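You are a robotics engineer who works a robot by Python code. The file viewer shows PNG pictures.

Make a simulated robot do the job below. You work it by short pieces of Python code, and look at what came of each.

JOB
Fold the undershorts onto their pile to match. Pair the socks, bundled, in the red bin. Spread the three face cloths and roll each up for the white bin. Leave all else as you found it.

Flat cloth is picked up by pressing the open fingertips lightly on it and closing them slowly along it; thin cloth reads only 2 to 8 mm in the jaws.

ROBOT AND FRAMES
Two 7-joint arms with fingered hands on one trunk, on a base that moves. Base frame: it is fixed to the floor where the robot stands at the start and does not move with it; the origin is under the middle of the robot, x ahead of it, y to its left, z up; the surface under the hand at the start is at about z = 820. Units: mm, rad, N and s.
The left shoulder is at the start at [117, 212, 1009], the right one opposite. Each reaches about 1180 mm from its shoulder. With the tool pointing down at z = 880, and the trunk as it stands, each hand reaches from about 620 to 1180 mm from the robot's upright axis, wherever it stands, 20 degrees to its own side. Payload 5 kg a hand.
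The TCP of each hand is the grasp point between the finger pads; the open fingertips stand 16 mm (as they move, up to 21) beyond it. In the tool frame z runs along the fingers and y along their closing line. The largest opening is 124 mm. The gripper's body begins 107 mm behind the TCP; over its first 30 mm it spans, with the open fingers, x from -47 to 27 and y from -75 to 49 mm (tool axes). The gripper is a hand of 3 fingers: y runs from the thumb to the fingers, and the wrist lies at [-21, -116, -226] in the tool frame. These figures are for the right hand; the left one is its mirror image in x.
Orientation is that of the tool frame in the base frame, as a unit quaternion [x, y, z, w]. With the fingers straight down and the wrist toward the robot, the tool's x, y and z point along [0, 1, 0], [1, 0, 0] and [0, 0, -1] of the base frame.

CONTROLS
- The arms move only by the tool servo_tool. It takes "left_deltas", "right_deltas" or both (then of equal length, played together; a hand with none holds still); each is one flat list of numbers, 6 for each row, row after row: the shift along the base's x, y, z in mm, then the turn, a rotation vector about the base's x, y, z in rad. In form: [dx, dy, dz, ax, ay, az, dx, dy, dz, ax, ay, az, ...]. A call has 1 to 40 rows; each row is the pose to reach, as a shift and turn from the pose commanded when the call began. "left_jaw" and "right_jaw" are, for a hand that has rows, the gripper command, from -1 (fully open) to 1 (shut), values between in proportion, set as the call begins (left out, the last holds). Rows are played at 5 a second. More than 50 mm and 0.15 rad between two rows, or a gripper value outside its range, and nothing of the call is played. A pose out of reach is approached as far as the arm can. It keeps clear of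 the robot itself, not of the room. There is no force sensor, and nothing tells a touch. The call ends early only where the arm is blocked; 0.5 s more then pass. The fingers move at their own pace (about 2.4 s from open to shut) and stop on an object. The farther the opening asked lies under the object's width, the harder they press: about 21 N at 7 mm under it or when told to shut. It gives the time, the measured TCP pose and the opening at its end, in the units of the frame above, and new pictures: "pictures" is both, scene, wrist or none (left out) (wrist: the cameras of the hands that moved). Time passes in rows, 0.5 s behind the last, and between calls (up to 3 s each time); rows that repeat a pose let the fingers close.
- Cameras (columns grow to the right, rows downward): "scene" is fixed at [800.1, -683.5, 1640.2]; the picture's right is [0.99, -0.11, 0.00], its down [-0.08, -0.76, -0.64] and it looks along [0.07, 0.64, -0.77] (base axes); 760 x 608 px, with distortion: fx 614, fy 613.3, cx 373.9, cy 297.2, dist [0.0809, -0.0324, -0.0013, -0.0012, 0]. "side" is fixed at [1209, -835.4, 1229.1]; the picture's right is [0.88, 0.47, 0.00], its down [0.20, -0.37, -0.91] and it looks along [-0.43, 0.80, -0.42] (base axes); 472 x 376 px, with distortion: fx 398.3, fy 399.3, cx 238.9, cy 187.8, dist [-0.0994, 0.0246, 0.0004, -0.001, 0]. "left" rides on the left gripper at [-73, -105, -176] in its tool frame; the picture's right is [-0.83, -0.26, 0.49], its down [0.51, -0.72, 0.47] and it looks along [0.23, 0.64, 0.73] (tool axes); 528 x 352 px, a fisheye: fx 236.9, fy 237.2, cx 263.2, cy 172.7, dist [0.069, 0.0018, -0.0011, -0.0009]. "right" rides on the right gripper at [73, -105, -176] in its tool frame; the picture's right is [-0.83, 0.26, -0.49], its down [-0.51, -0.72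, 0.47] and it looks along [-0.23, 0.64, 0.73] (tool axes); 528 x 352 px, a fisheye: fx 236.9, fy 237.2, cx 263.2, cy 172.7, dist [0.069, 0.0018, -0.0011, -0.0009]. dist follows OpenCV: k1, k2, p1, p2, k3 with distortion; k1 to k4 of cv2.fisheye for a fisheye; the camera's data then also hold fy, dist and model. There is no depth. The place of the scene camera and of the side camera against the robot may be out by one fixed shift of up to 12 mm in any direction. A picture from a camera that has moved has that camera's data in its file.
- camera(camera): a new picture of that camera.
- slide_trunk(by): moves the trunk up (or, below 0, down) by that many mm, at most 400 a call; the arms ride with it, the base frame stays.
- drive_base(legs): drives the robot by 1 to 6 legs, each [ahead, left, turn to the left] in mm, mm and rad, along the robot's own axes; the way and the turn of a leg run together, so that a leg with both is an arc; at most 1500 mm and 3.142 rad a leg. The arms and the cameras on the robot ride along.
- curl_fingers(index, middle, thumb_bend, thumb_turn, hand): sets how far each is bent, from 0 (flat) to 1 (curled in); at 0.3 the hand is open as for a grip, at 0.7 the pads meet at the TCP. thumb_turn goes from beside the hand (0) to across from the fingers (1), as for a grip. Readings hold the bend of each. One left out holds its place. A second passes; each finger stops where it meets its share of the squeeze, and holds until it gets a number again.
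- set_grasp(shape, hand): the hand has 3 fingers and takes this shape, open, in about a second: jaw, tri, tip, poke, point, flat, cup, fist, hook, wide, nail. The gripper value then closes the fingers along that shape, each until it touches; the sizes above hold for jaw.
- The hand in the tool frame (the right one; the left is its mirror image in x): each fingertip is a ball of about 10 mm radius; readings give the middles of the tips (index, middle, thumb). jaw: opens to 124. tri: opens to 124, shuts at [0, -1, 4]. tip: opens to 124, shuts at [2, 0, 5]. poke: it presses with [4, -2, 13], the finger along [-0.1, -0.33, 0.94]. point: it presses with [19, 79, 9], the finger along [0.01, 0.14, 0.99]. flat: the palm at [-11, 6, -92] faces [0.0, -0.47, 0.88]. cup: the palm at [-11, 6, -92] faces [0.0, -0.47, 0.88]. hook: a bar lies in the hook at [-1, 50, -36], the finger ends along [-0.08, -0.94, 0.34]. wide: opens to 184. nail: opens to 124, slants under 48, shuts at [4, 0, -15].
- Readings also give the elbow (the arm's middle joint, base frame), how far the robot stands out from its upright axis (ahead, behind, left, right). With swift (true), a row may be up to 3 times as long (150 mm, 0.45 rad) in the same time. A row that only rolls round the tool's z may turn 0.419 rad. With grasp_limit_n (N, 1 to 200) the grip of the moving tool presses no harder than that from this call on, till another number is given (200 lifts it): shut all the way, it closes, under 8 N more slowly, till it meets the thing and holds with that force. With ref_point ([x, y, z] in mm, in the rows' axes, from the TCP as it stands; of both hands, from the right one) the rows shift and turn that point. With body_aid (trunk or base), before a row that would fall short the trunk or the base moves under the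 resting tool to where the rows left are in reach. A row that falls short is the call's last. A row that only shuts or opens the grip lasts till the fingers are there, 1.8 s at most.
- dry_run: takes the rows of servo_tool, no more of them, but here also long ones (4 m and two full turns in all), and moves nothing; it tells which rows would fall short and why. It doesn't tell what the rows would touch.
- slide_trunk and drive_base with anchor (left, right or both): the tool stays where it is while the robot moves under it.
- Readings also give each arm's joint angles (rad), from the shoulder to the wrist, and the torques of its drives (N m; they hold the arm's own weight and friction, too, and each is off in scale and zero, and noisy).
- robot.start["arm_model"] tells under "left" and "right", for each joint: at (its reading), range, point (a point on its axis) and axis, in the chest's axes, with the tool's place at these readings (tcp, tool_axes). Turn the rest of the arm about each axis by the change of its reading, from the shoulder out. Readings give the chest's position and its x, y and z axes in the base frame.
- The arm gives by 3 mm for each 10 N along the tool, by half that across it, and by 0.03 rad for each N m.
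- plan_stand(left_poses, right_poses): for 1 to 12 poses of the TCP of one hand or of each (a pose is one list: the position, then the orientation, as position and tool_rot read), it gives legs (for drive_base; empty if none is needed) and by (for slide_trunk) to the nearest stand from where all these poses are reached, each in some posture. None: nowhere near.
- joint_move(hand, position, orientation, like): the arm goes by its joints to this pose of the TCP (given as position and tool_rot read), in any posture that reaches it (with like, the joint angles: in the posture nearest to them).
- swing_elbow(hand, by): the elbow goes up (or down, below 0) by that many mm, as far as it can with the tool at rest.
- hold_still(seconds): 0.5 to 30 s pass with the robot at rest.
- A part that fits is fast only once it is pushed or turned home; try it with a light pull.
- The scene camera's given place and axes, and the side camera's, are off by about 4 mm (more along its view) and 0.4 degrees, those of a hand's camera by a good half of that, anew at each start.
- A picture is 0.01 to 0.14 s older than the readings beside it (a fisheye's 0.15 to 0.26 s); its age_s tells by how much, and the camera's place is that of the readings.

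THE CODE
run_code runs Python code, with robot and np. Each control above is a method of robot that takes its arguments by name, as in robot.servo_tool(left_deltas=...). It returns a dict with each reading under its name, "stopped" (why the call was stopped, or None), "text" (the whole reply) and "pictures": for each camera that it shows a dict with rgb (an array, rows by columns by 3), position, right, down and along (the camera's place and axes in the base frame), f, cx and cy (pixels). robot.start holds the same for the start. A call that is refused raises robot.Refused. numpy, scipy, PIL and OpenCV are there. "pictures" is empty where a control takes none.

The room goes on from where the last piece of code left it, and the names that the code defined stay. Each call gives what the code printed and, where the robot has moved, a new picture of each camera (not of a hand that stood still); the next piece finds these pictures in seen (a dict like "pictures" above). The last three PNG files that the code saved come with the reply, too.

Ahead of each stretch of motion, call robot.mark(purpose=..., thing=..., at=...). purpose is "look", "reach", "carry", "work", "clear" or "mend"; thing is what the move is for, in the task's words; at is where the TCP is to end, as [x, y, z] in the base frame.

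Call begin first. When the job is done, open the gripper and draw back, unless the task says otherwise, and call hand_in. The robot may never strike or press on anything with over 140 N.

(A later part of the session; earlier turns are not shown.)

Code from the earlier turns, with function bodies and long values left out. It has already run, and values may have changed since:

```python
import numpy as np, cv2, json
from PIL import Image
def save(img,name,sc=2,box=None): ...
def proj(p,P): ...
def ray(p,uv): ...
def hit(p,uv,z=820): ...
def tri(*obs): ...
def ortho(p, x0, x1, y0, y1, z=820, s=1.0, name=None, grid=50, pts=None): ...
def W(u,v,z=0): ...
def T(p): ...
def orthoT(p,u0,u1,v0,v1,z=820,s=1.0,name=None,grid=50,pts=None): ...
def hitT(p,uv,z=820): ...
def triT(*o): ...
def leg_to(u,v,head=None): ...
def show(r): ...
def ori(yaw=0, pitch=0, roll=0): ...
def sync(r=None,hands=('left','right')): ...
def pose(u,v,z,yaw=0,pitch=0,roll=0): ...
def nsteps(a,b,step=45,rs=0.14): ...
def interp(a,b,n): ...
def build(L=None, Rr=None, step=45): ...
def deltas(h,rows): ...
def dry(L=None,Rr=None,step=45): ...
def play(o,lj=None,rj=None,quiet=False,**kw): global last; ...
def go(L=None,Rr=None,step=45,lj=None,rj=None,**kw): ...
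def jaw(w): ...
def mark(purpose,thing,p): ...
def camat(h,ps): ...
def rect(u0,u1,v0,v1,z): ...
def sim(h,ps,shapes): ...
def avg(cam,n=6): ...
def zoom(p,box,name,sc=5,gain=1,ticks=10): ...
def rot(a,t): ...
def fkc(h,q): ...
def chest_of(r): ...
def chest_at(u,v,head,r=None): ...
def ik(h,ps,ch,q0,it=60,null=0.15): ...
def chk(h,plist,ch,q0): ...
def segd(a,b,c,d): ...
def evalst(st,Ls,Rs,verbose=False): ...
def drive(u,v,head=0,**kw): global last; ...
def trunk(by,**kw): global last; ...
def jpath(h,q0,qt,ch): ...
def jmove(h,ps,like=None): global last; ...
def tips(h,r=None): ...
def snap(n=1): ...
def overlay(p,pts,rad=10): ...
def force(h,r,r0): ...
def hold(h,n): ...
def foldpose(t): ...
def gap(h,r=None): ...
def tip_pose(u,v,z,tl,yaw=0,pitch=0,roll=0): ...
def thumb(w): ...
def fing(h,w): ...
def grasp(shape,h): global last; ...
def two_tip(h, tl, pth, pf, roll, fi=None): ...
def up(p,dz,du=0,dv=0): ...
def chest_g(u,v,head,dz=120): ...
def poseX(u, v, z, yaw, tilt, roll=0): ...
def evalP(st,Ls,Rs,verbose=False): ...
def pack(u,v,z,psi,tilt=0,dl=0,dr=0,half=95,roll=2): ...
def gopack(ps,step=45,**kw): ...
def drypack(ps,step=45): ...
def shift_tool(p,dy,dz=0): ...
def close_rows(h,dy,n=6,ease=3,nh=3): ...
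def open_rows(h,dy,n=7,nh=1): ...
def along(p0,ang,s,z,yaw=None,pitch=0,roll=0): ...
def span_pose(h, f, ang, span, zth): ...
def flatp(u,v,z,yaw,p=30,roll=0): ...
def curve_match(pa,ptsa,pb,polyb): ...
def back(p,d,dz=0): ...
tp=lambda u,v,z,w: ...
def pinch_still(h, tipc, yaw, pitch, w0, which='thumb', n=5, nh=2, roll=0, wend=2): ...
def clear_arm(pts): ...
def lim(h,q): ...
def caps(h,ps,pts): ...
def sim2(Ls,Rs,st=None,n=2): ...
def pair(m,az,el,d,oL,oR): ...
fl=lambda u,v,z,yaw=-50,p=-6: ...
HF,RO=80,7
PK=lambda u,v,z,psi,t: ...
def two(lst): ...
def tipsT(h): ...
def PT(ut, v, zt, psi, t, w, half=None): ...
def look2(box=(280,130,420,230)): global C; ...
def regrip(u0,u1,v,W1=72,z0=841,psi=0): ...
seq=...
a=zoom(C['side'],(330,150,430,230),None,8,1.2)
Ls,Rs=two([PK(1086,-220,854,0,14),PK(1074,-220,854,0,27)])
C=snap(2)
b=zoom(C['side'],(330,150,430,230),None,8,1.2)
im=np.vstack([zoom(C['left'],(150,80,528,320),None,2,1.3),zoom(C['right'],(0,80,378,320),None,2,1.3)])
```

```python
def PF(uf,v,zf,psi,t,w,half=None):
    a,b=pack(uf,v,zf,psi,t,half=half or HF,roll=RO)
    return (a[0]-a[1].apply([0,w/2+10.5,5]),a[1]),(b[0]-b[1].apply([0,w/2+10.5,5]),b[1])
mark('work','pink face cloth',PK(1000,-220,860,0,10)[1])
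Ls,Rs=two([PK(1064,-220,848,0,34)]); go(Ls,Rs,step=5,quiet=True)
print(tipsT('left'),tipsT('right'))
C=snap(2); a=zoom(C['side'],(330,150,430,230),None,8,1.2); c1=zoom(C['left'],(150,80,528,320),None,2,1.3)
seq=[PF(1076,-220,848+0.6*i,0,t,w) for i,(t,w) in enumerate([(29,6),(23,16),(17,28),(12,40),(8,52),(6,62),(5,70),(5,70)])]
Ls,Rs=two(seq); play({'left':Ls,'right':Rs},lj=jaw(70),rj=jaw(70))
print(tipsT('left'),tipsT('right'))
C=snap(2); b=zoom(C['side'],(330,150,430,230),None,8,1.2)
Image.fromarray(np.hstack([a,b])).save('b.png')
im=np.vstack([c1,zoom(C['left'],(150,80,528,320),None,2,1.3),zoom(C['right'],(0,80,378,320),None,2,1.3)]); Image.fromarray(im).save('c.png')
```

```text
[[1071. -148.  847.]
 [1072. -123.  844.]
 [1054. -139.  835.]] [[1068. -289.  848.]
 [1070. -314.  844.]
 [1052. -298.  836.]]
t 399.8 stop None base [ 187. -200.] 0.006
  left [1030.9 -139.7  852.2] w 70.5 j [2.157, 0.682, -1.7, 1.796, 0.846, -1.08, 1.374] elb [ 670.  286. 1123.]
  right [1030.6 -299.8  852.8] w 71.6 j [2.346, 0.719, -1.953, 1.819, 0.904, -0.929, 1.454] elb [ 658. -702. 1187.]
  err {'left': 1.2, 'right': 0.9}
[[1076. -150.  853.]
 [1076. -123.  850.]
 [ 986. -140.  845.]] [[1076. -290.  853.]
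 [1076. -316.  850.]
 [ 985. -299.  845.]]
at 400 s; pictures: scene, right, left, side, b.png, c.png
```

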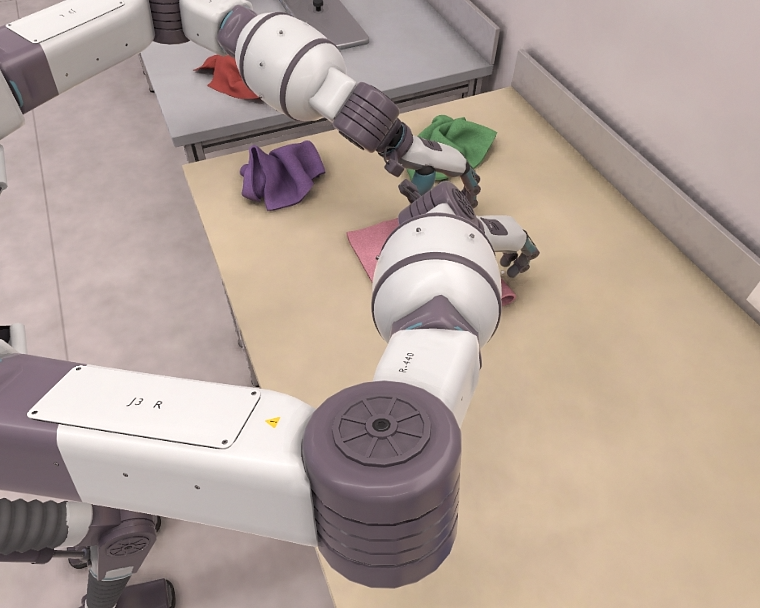

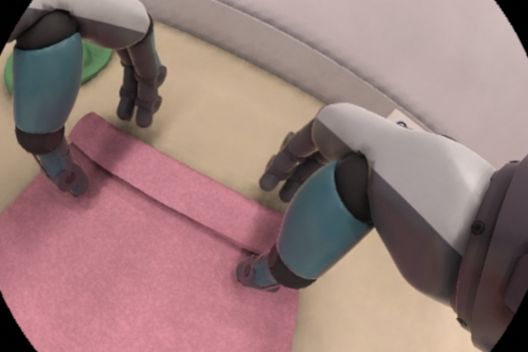

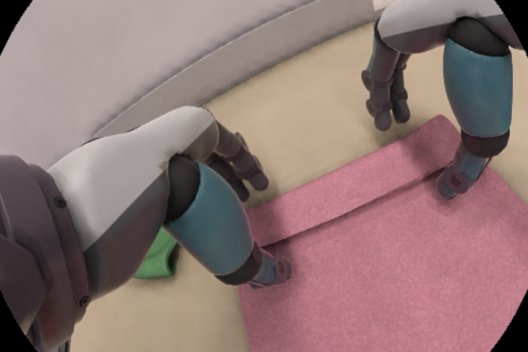

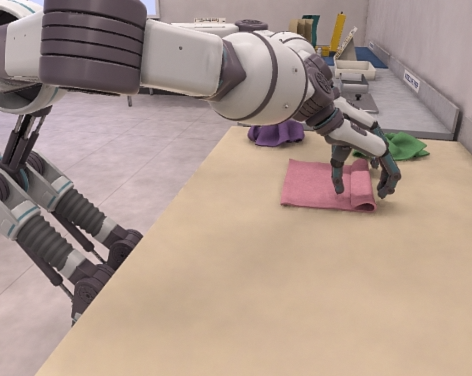

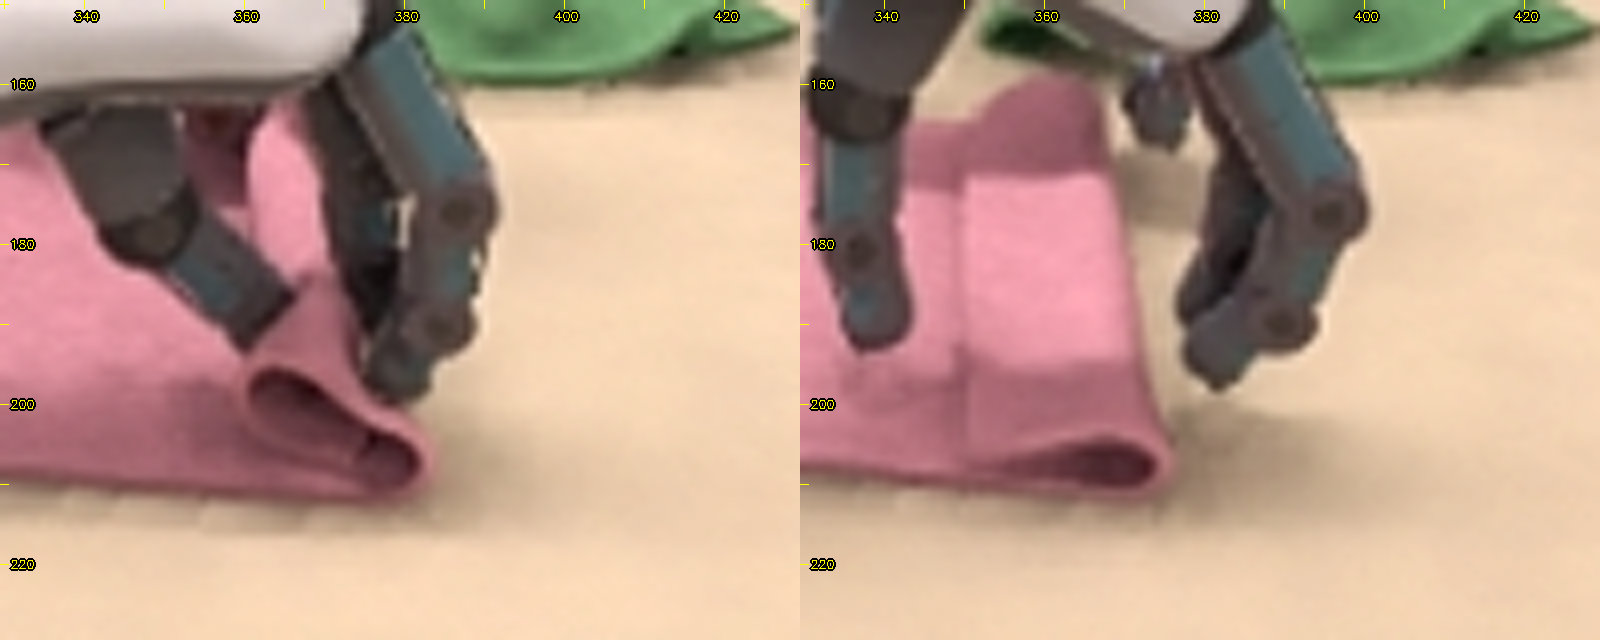

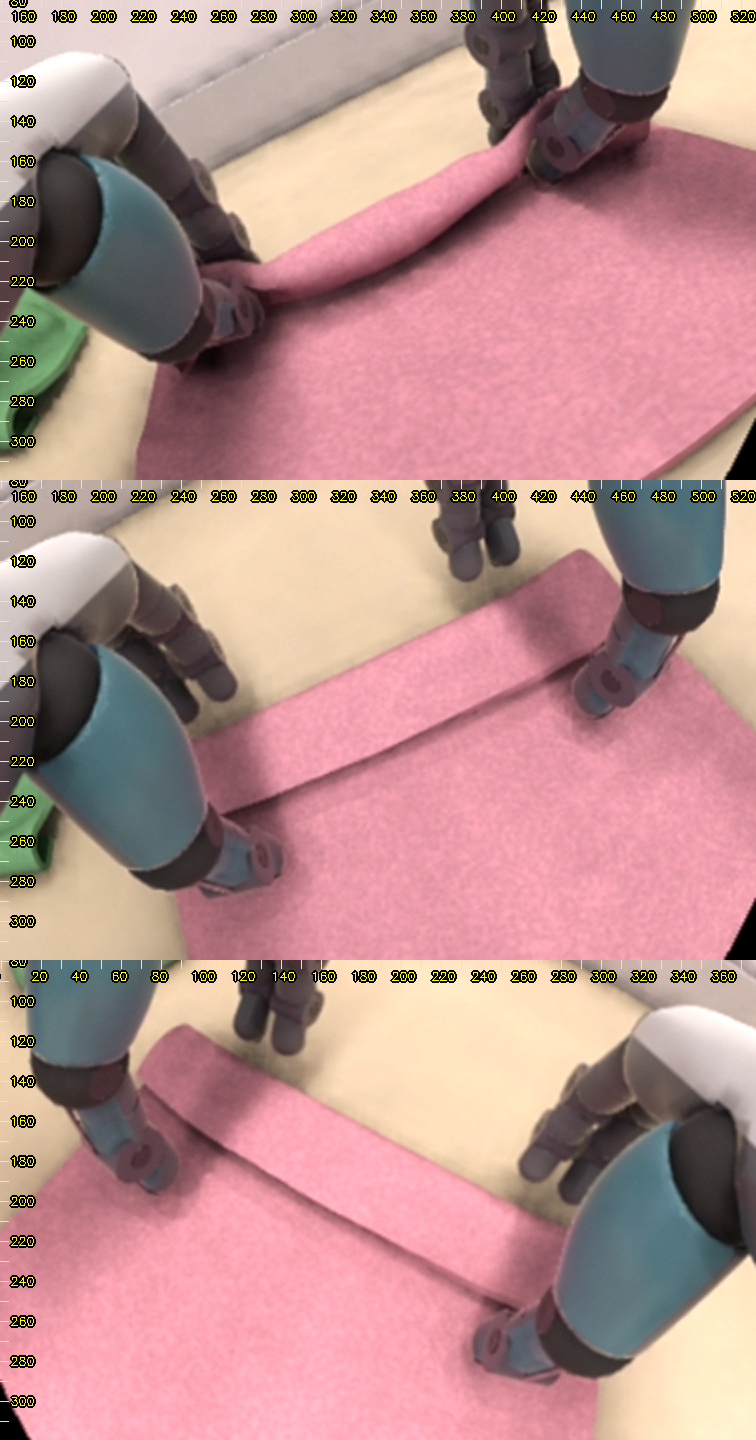

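```python
mark('mend','pink face cloth',PK(870,-220,837,0,2)[1])
trunk(70)
drive(77,-215,0)
Ls,Rs=two([PK(872,-220,895,0,2)]); go(Ls,Rs,step=30,lj=jaw(42),rj=jaw(42))
C=snap(3)
a=orthoT(C['left'],760,1120,-420,-20,823,1.8,None,50); b=orthoT(C['right'],760,1120,-420,-20,823,1.8,None,50)
Image.fromarray(np.hstack([a,b])).save('a.png')
```

```text
t 401.8 stop None base [ 187. -200.] 0.006
  left [1030.7 -138.3  922.2] w 70.5 j [1.534, 0.55, -0.932, 1.765, 0.606, -1.41, 0.953] elb [635. 235. 991.]
  right [1030.  -301.1  922.1] w 71.5 j [1.611, 0.667, -1.045, 1.785, 0.693, -1.325, 1.005] elb [ 625. -685. 1026.]
[297.8, -122.4, 1206.9] [[0.8271, 0.2472, -0.5048], [-0.2864, 0.9581, 0.0], [0.4837, 0.1445, 0.8632]] [-390.0, 173.0]
t 403.7 stop None base [  78. -216.] -0.002
  left [ 923.1 -158.5  922.1] w 70.5 j [1.536, 0.55, -0.934, 1.765, 0.606, -1.41, 0.955] elb [528. 218. 989.]
  right [ 921.3 -318.3  922. ] w 71.5 j [1.611, 0.667, -1.047, 1.785, 0.691, -1.325, 1.005] elb [ 516. -701. 1028.]
t 404.7 stop None base [  78. -216.] -0.002
  left [ 871.1 -139.8  894.9] w 45.8 j [1.463, 0.616, -0.92, 1.881, 0.62, -1.456, 0.995] elb [498. 249. 970.]
  right [ 871.1 -300.1  894.6] w 42.5 j [1.559, 0.675, -1.054, 1.881, 0.682, -1.386, 1.066] elb [ 500. -704. 1007.]
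  err {'left': 1.0, 'right': 0.9}
at 405 s; pictures: scene, right, left, side, a.png
```

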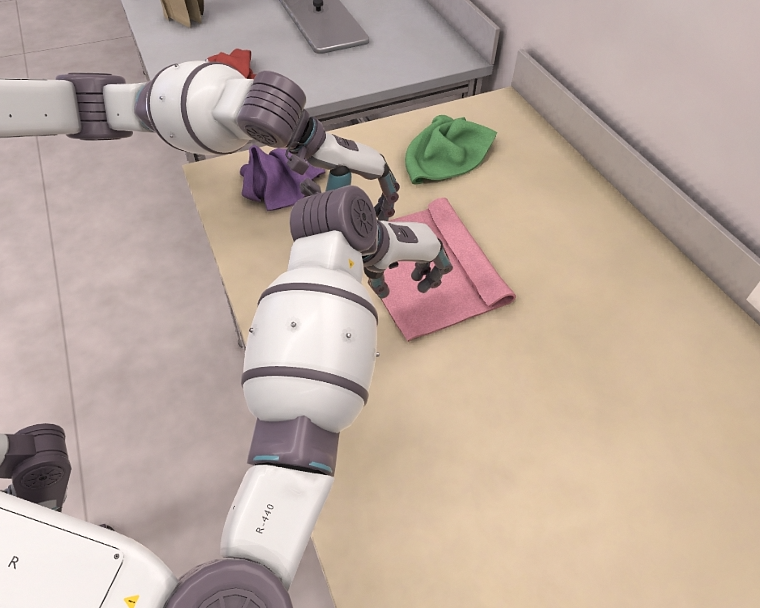

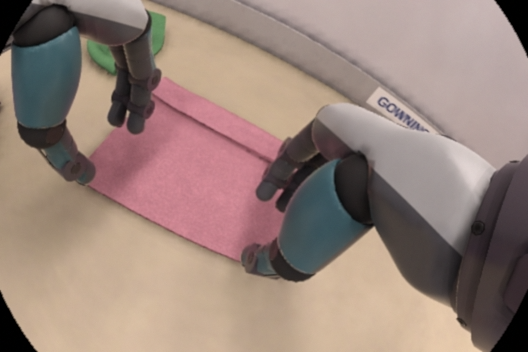

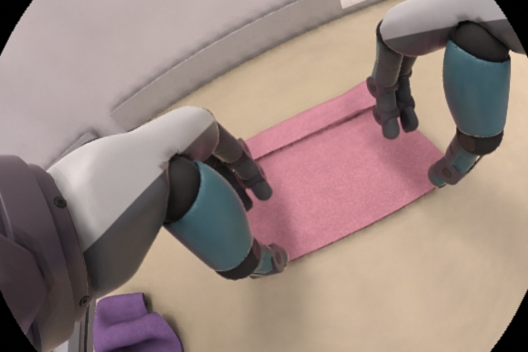

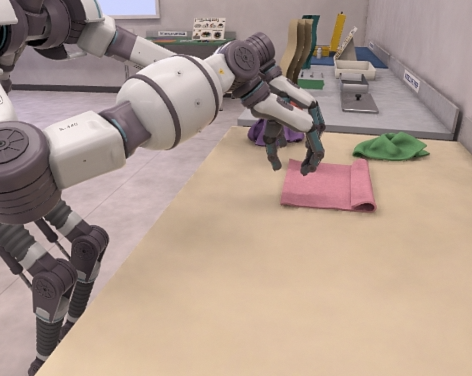

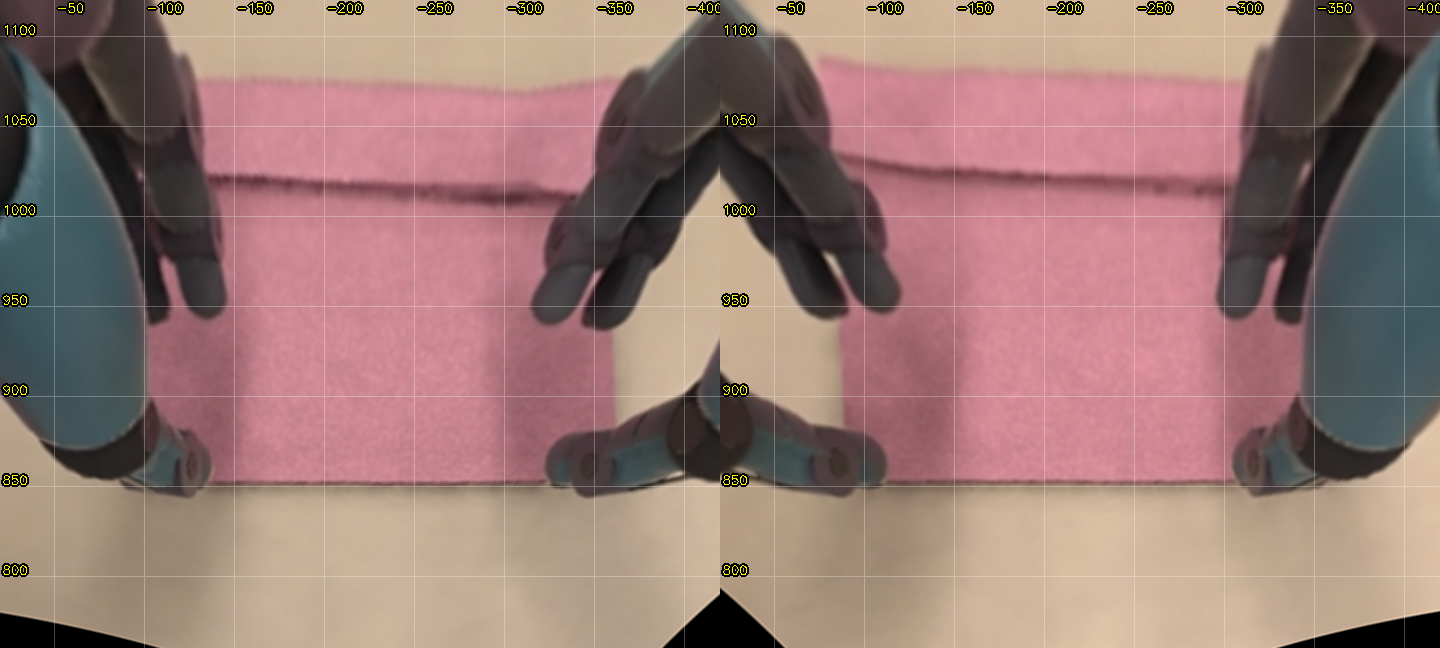

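```python
last=robot.swing_elbow(hand='left',by=230); last=robot.swing_elbow(hand='right',by=220); show(last)
Ls,Rs=two([PK(888,-224,848,0,2),PK(888,-224,836.5,0,2)])
go(Ls,Rs,step=[16,5],quiet=True)
print(tipsT('left'),tipsT('right'))
play({'left':close_rows('left',0,n=6,ease=2,nh=2),'right':close_rows('right',0,n=6,ease=2,nh=2)},lj=1,rj=1)
print(gap('left'),gap('right'))
look2((260,140,400,230))
```

```text
t 409.3 stop None base [  78. -216.] -0.002
  left [ 871.1 -140.   894.4] w 41.6 j [2.112, 0.735, -1.78, 1.878, 0.862, -1.065, 1.429] elb [ 540.  288. 1199.]
  right [ 871.2 -300.4  894.1] w 41.2 j [2.213, 0.721, -1.915, 1.878, 0.888, -0.988, 1.482] elb [ 535. -721. 1231.]
[[ 918. -155.  836.]
 [ 917. -130.  834.]
 [ 855. -146.  834.]] [[ 917. -295.  835.]
 [ 917. -319.  832.]
 [ 856. -304.  833.]]
t 413.4 stop None base [  78. -216.] -0.002
  left [ 887.2 -142.4  840.1] w 0.0 j [2.04, 0.698, -1.796, 1.803, 0.792, -1.011, 1.445] elb [ 548.  274. 1169.]
  right [ 887.1 -303.7  839. ] w 0.0 j [2.14, 0.695, -1.932, 1.806, 0.817, -0.932, 1.497] elb [ 544. -709. 1200.]
  err {'left': 2.4, 'right': 1.1}
[22.1 25.4] [20.3 28.5]
at 413 s; pictures: scene, right, left, side, b.png, c.png
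```

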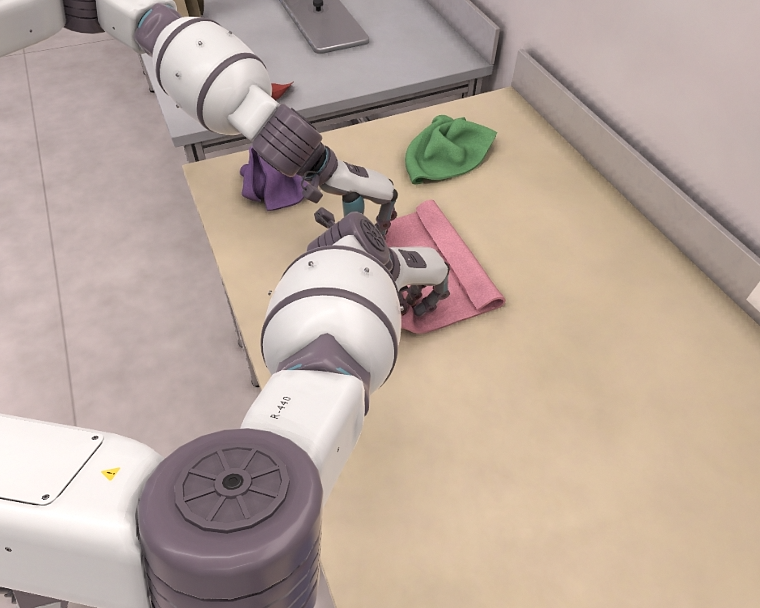

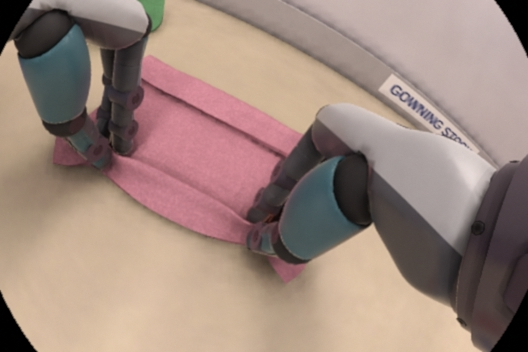

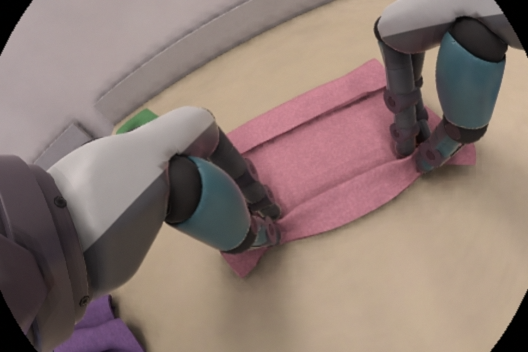

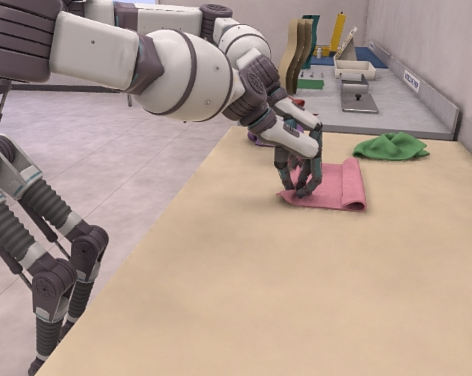

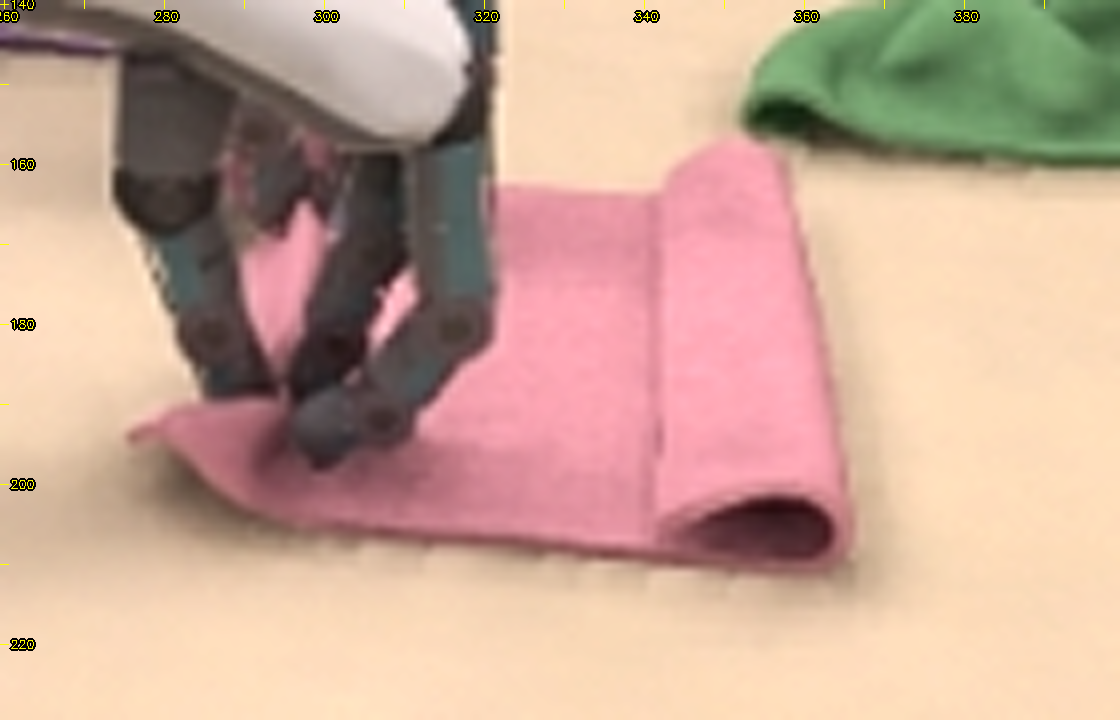

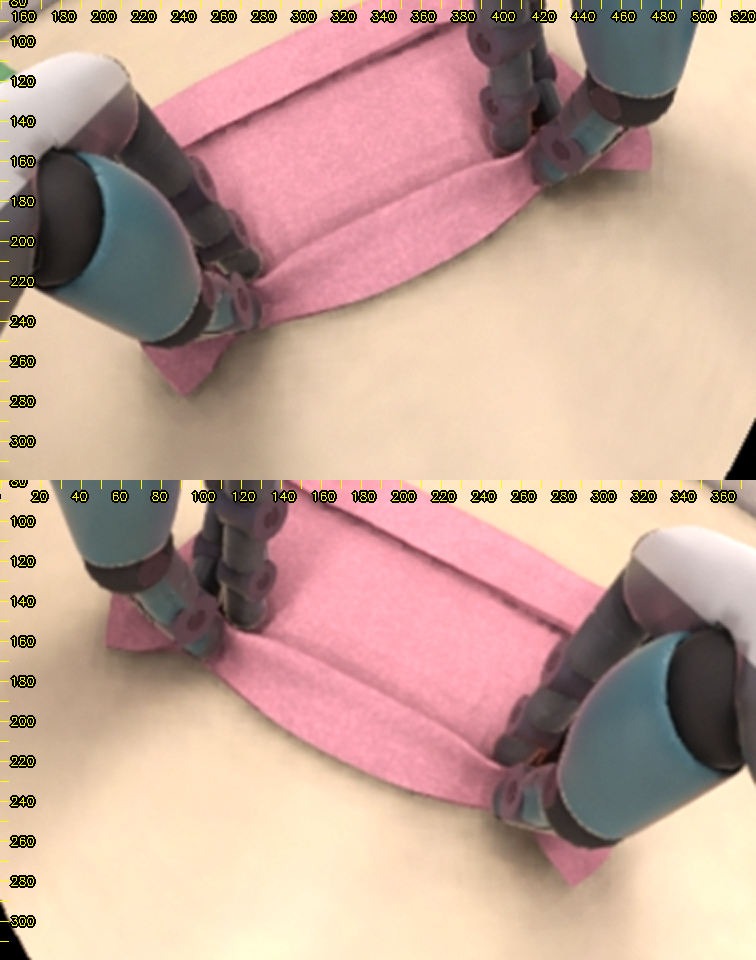

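```python
Ls,Rs=two([PK(888,-224,865,0,2),PK(885,-222,980,0,0),PK(872,-220,1088,0,-3)])
go(Ls,Rs,step=[12,30,26])
print(gap('left'),gap('right'))
C=snap(1)
zoom(C['side'],(230,40,400,230),'b.png',6,1.2)
im=np.vstack([zoom(C['left'],(150,80,528,320),None,2,1.3),zoom(C['right'],(0,80,378,320),None,2,1.3)]); Image.fromarray(im).save('c.png')
```

```text
t 416.3 stop None base [  78. -216.] -0.002
  left [ 868.8 -140.3 1088.5] w 0.0 j [2.349, 0.721, -1.655, 1.813, 1.274, -1.253, 1.211] elb [ 529.  285. 1291.]
  right [ 869.9 -300.1 1087. ] w 0.0 j [2.459, 0.712, -1.801, 1.812, 1.335, -1.159, 1.22] elb [ 520. -716. 1328.]
  err {'left': 3.2, 'right': 2.3}
[20.9 23.8] [20.3 28.1]
at 417 s; pictures: scene, right, left, side, b.png, c.png
```

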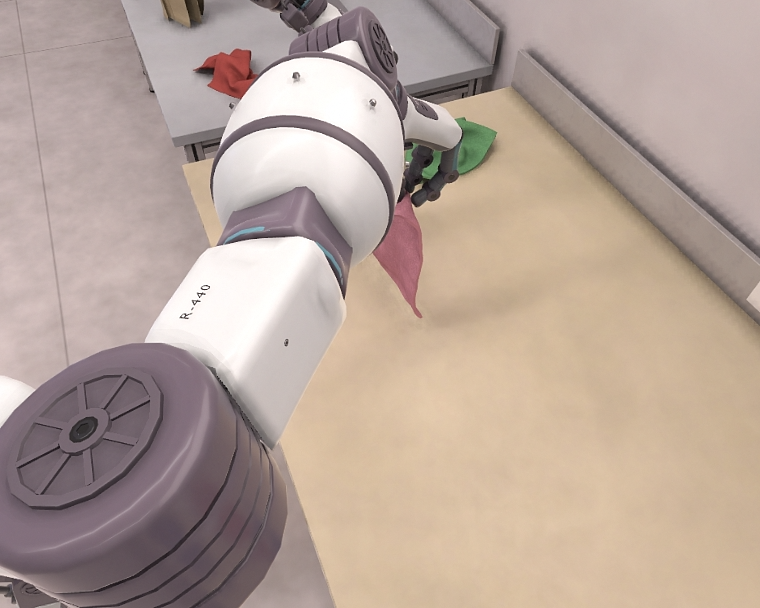

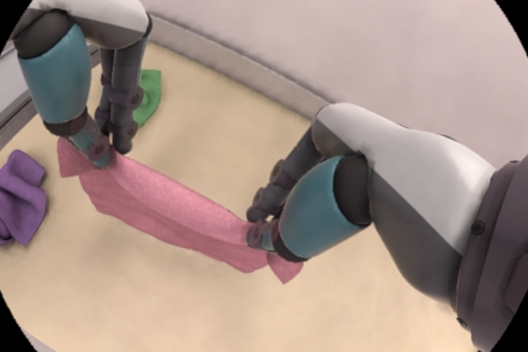

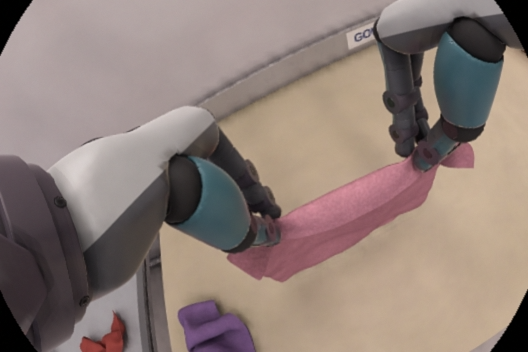

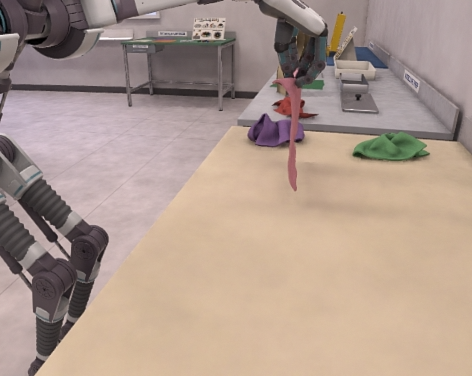

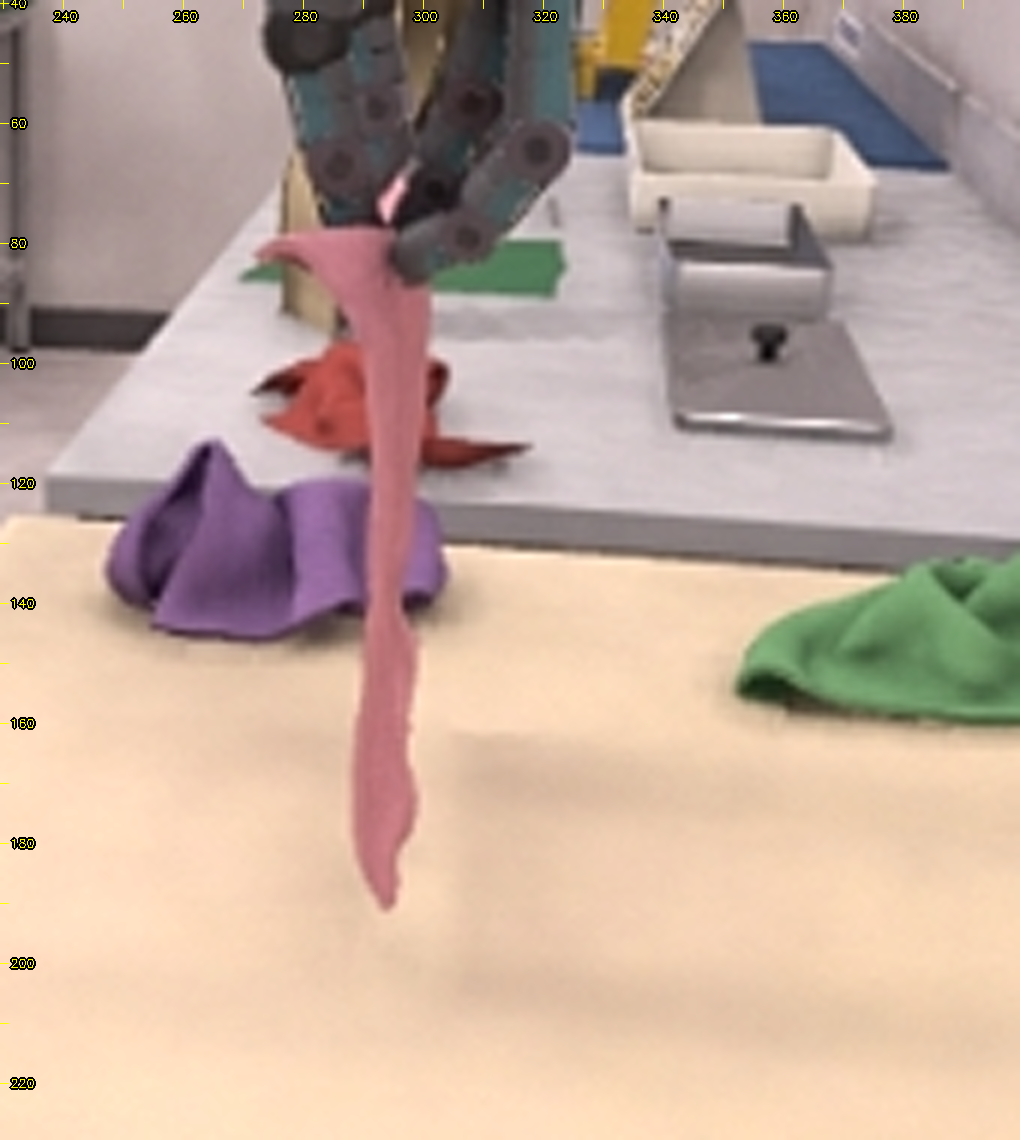

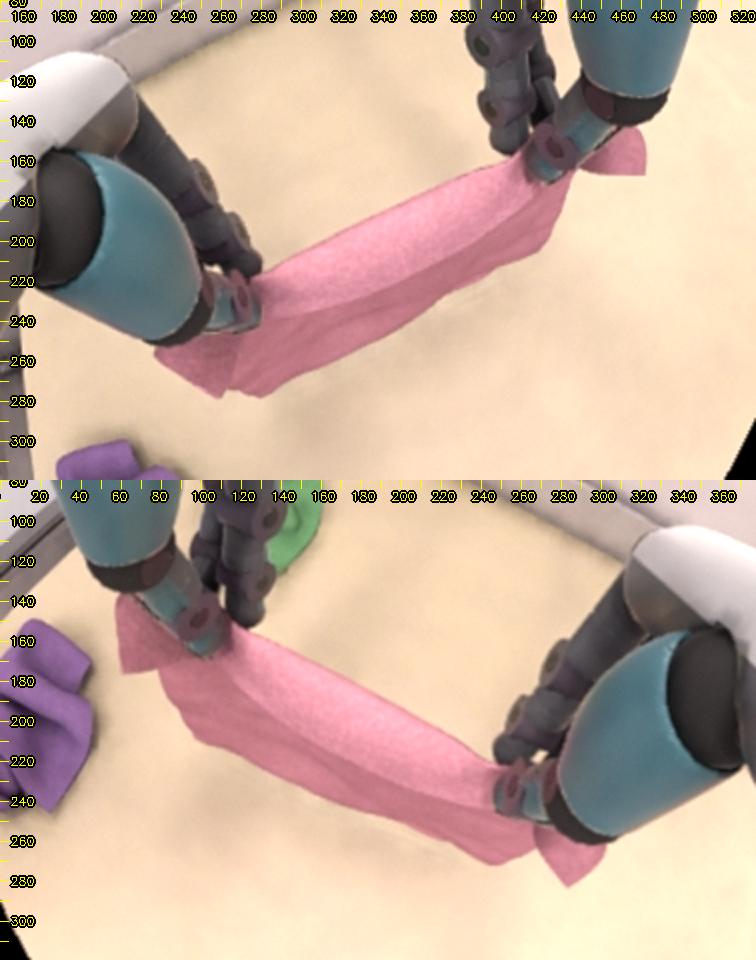

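```python
mark('work','pink face cloth',PK(1090,-220,850,0,40)[1])
lay=[PK(890,-220,1062,0,-2),PK(945,-220,1025,0,2),PK(1050,-220,935,0,18),PK(1125,-220,868,0,36)]
Ls,Rs=two(lay); go(Ls,Rs,step=[14,20,24,20])
look2((320,130,460,230))
```

```text
t 420.9 stop None base [  78. -216.] -0.002
  left [1123.8 -138.8  867.9] w 0.0 j [1.847, 0.506, -1.642, 1.286, 0.016, -0.682, 1.7] elb [ 582.  195. 1092.]
  right [1122.6 -299.9  867.7] w 0.0 j [1.902, 0.504, -1.74, 1.288, 0.005, -0.674, 1.789] elb [ 585. -631. 1112.]
  err {'left': 1.7, 'right': 2.5}
at 421 s; pictures: scene, right, left, side, b.png, c.png
```

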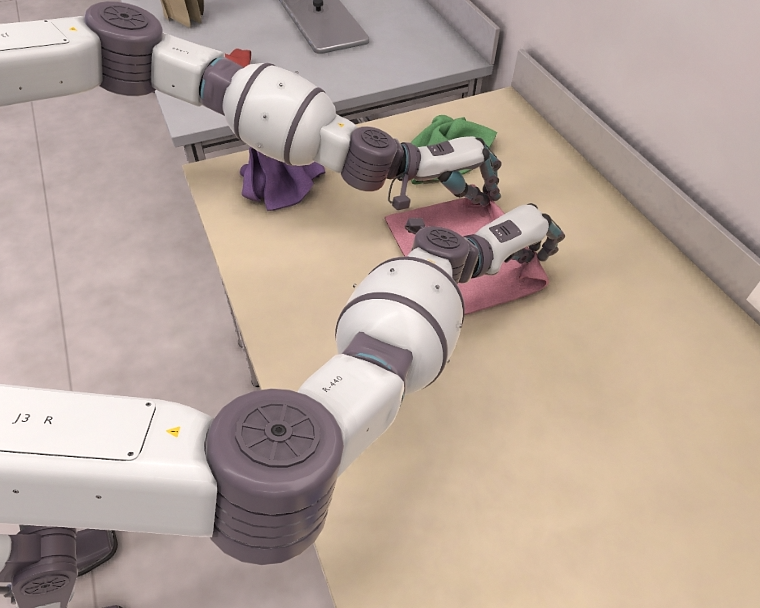

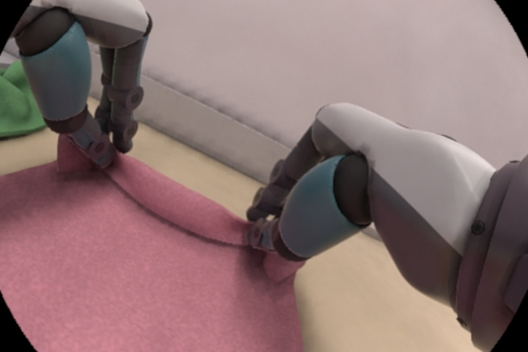

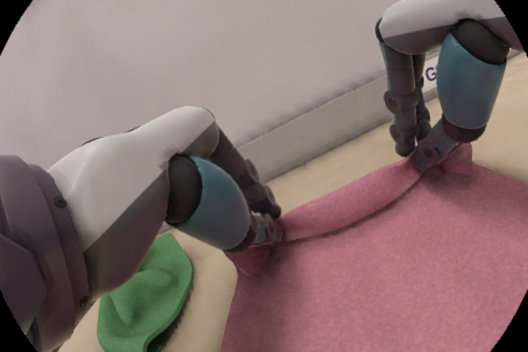

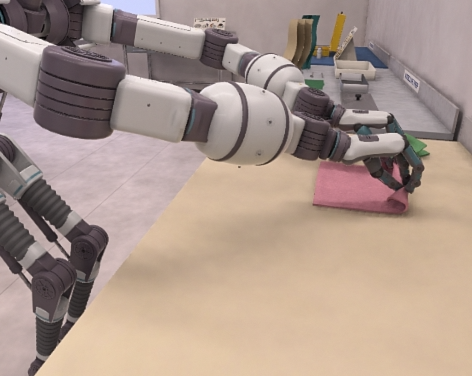

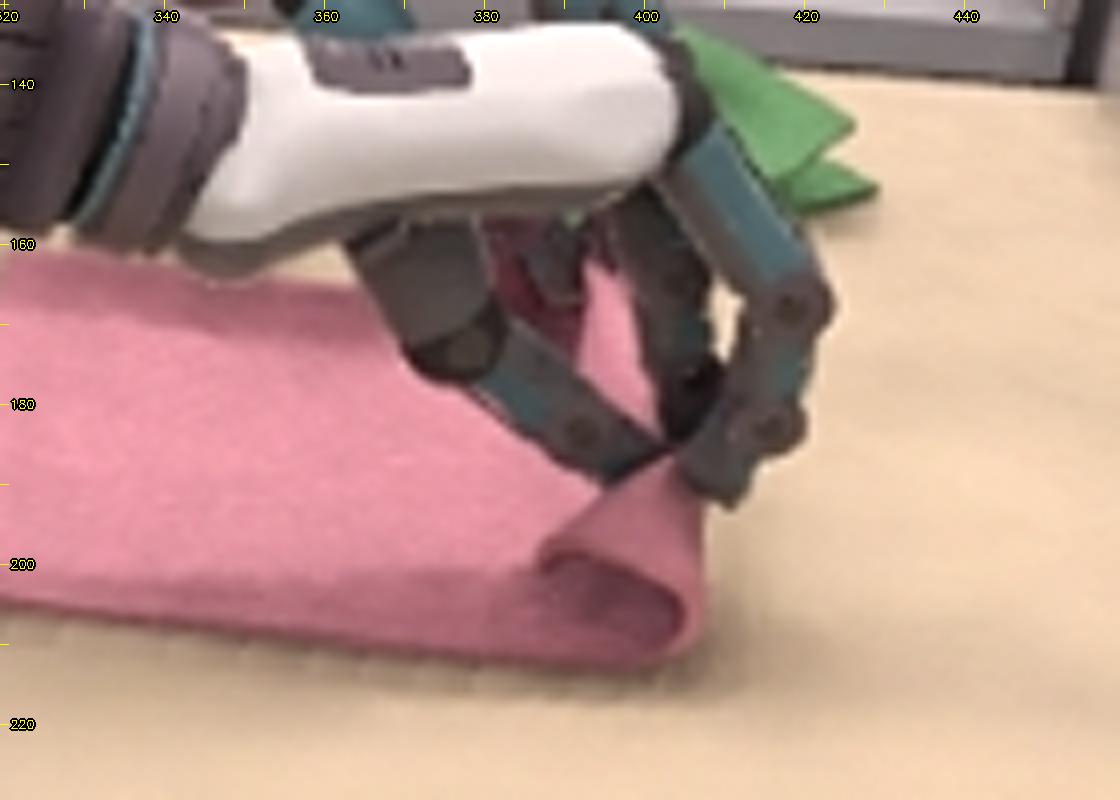

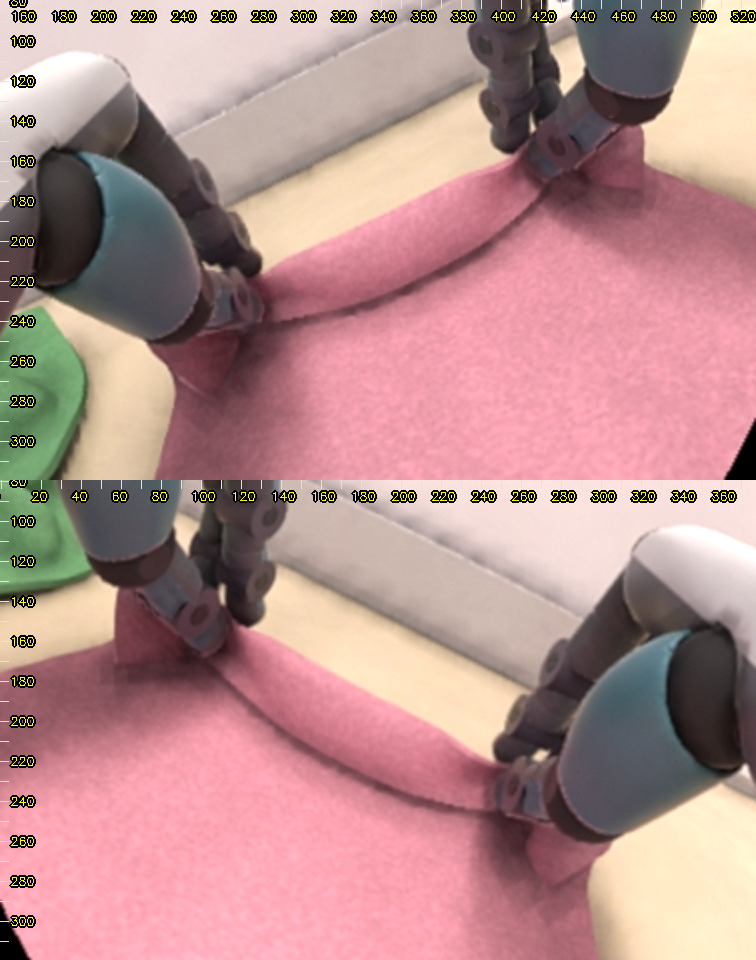

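```python
Ls,Rs=two([PK(1119,-220,857,0,44),PK(1106,-220,850,0,47),PK(1094,-220,849,0,47)]); go(Ls,Rs,step=6)
print(tipsT('left'),tipsT('right'))
look2((320,130,460,230))
```

```text
t 423.4 stop None base [  78. -216.] -0.002
  left [1092.8 -139.5  848.5] w 0.0 j [1.696, 0.548, -1.553, 1.382, -0.412, -0.775, 1.906] elb [ 553.  214. 1034.]
  right [1092.6 -300.6  848.6] w 0.0 j [1.758, 0.55, -1.656, 1.381, -0.41, -0.789, 1.986] elb [ 558. -649. 1054.]
  err {'left': 1.4, 'right': 1.6}
[[1103. -151.  850.]
 [1101. -124.  847.]
 [1089. -141.  837.]] [[1099. -292.  849.]
 [1101. -316.  849.]
 [1086. -299.  836.]]
at 423 s; pictures: scene, right, left, side, b.png, c.png
```

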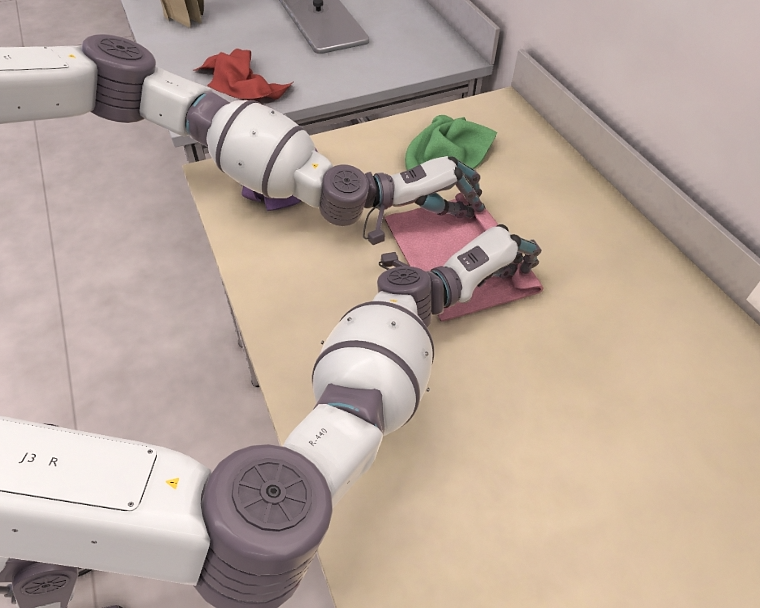

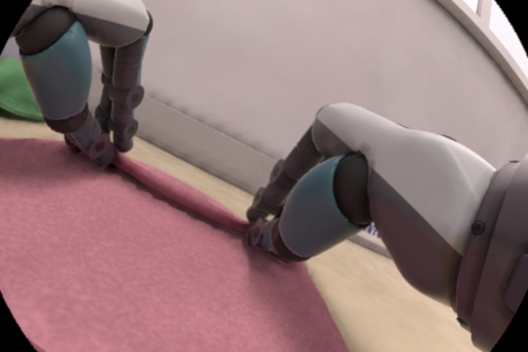

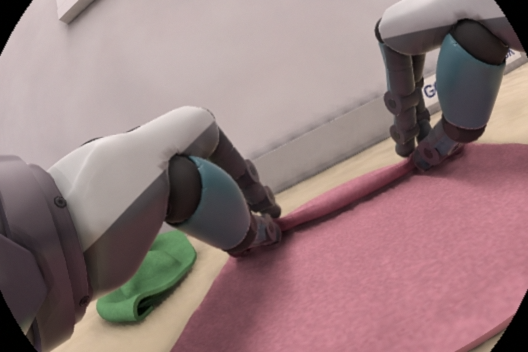

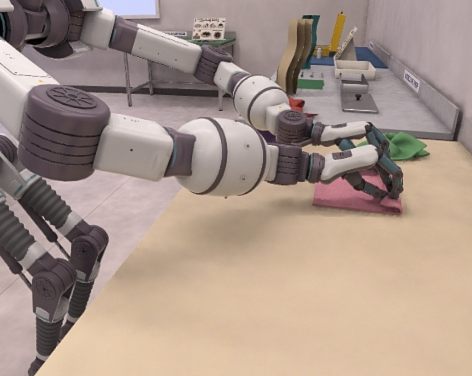

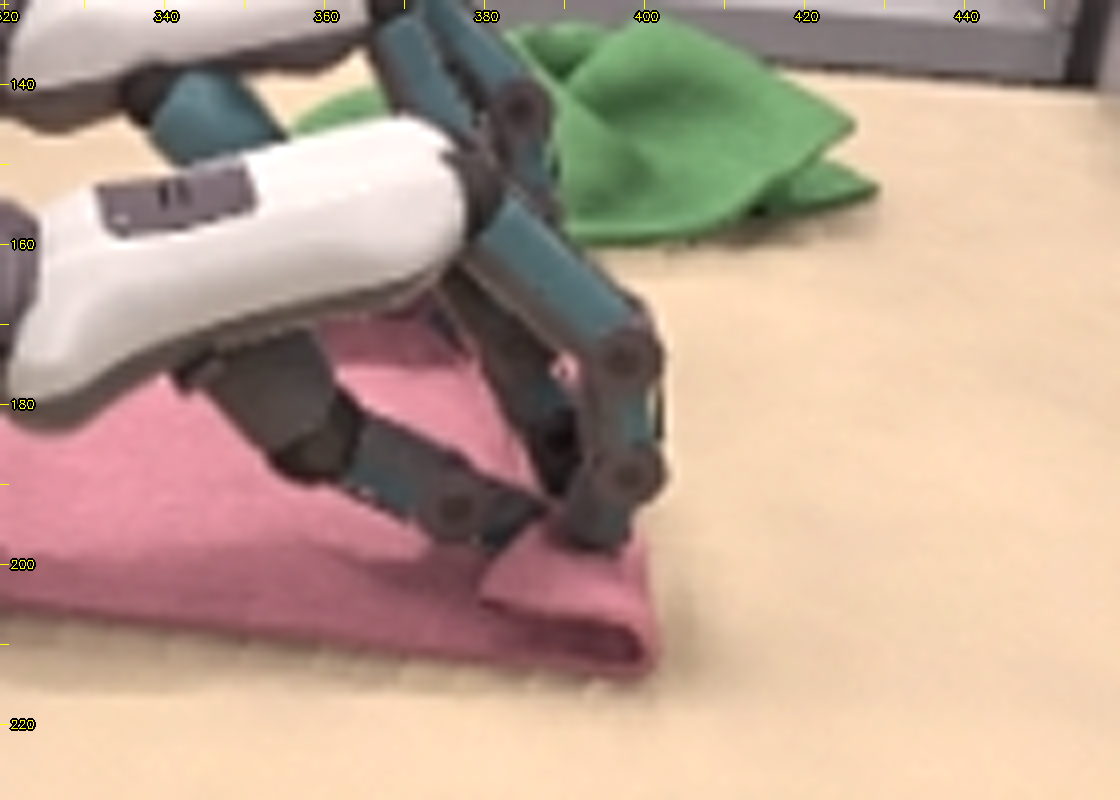

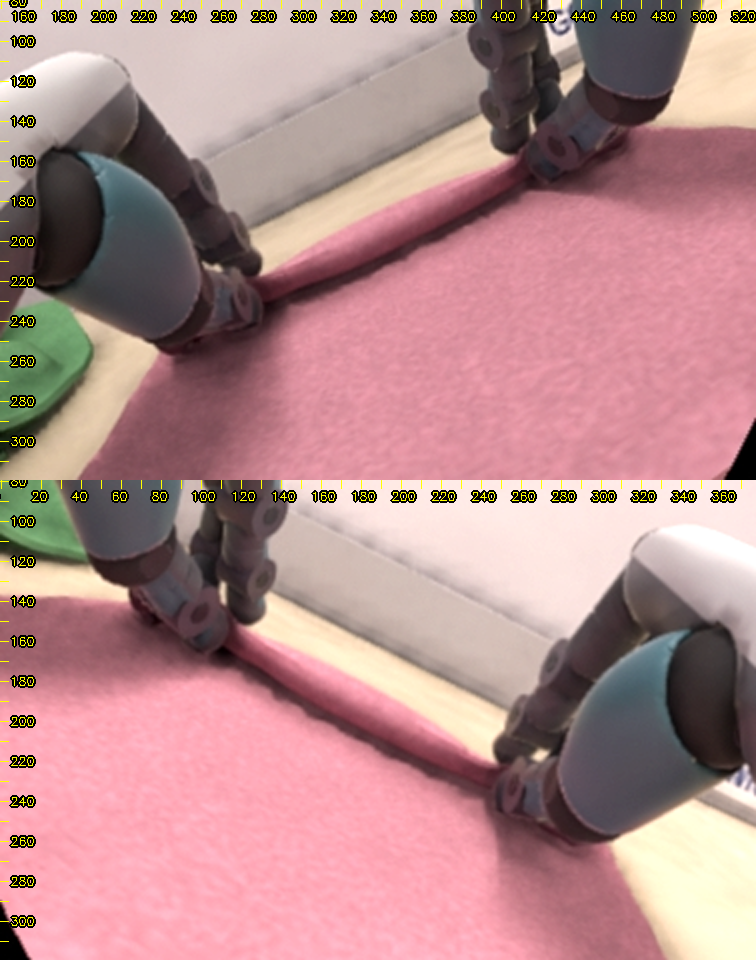

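```python
print(last['left_bend'],last['right_bend'])
last=robot.curl_fingers(index=0.4,middle=0.4,hand='right')
last=robot.curl_fingers(index=0.4,middle=0.4,hand='left')
print(last['left_bend'],last['right_bend'],last['left_fingertips'],last['right_fingertips'])
look2((320,130,460,230))
```

```text
[0.66, 0.71, 0.7, 1.0] [0.69, 0.71, 0.7, 1.0]
[0.51, 0.58, 0.71, 1.0] [0.55, 0.4, 0.77, 1.0] [[-7.9, 31.9, 8.2], [15.0, 27.9, 6.2], [-2.2, 9.9, -1.8]] [[8.1, 21.9, 8.4], [-15.0, 55.6, 4.5], [2.3, 4.5, -1.9]]
at 427 s; pictures: scene, right, left, side, b.png, c.png
```

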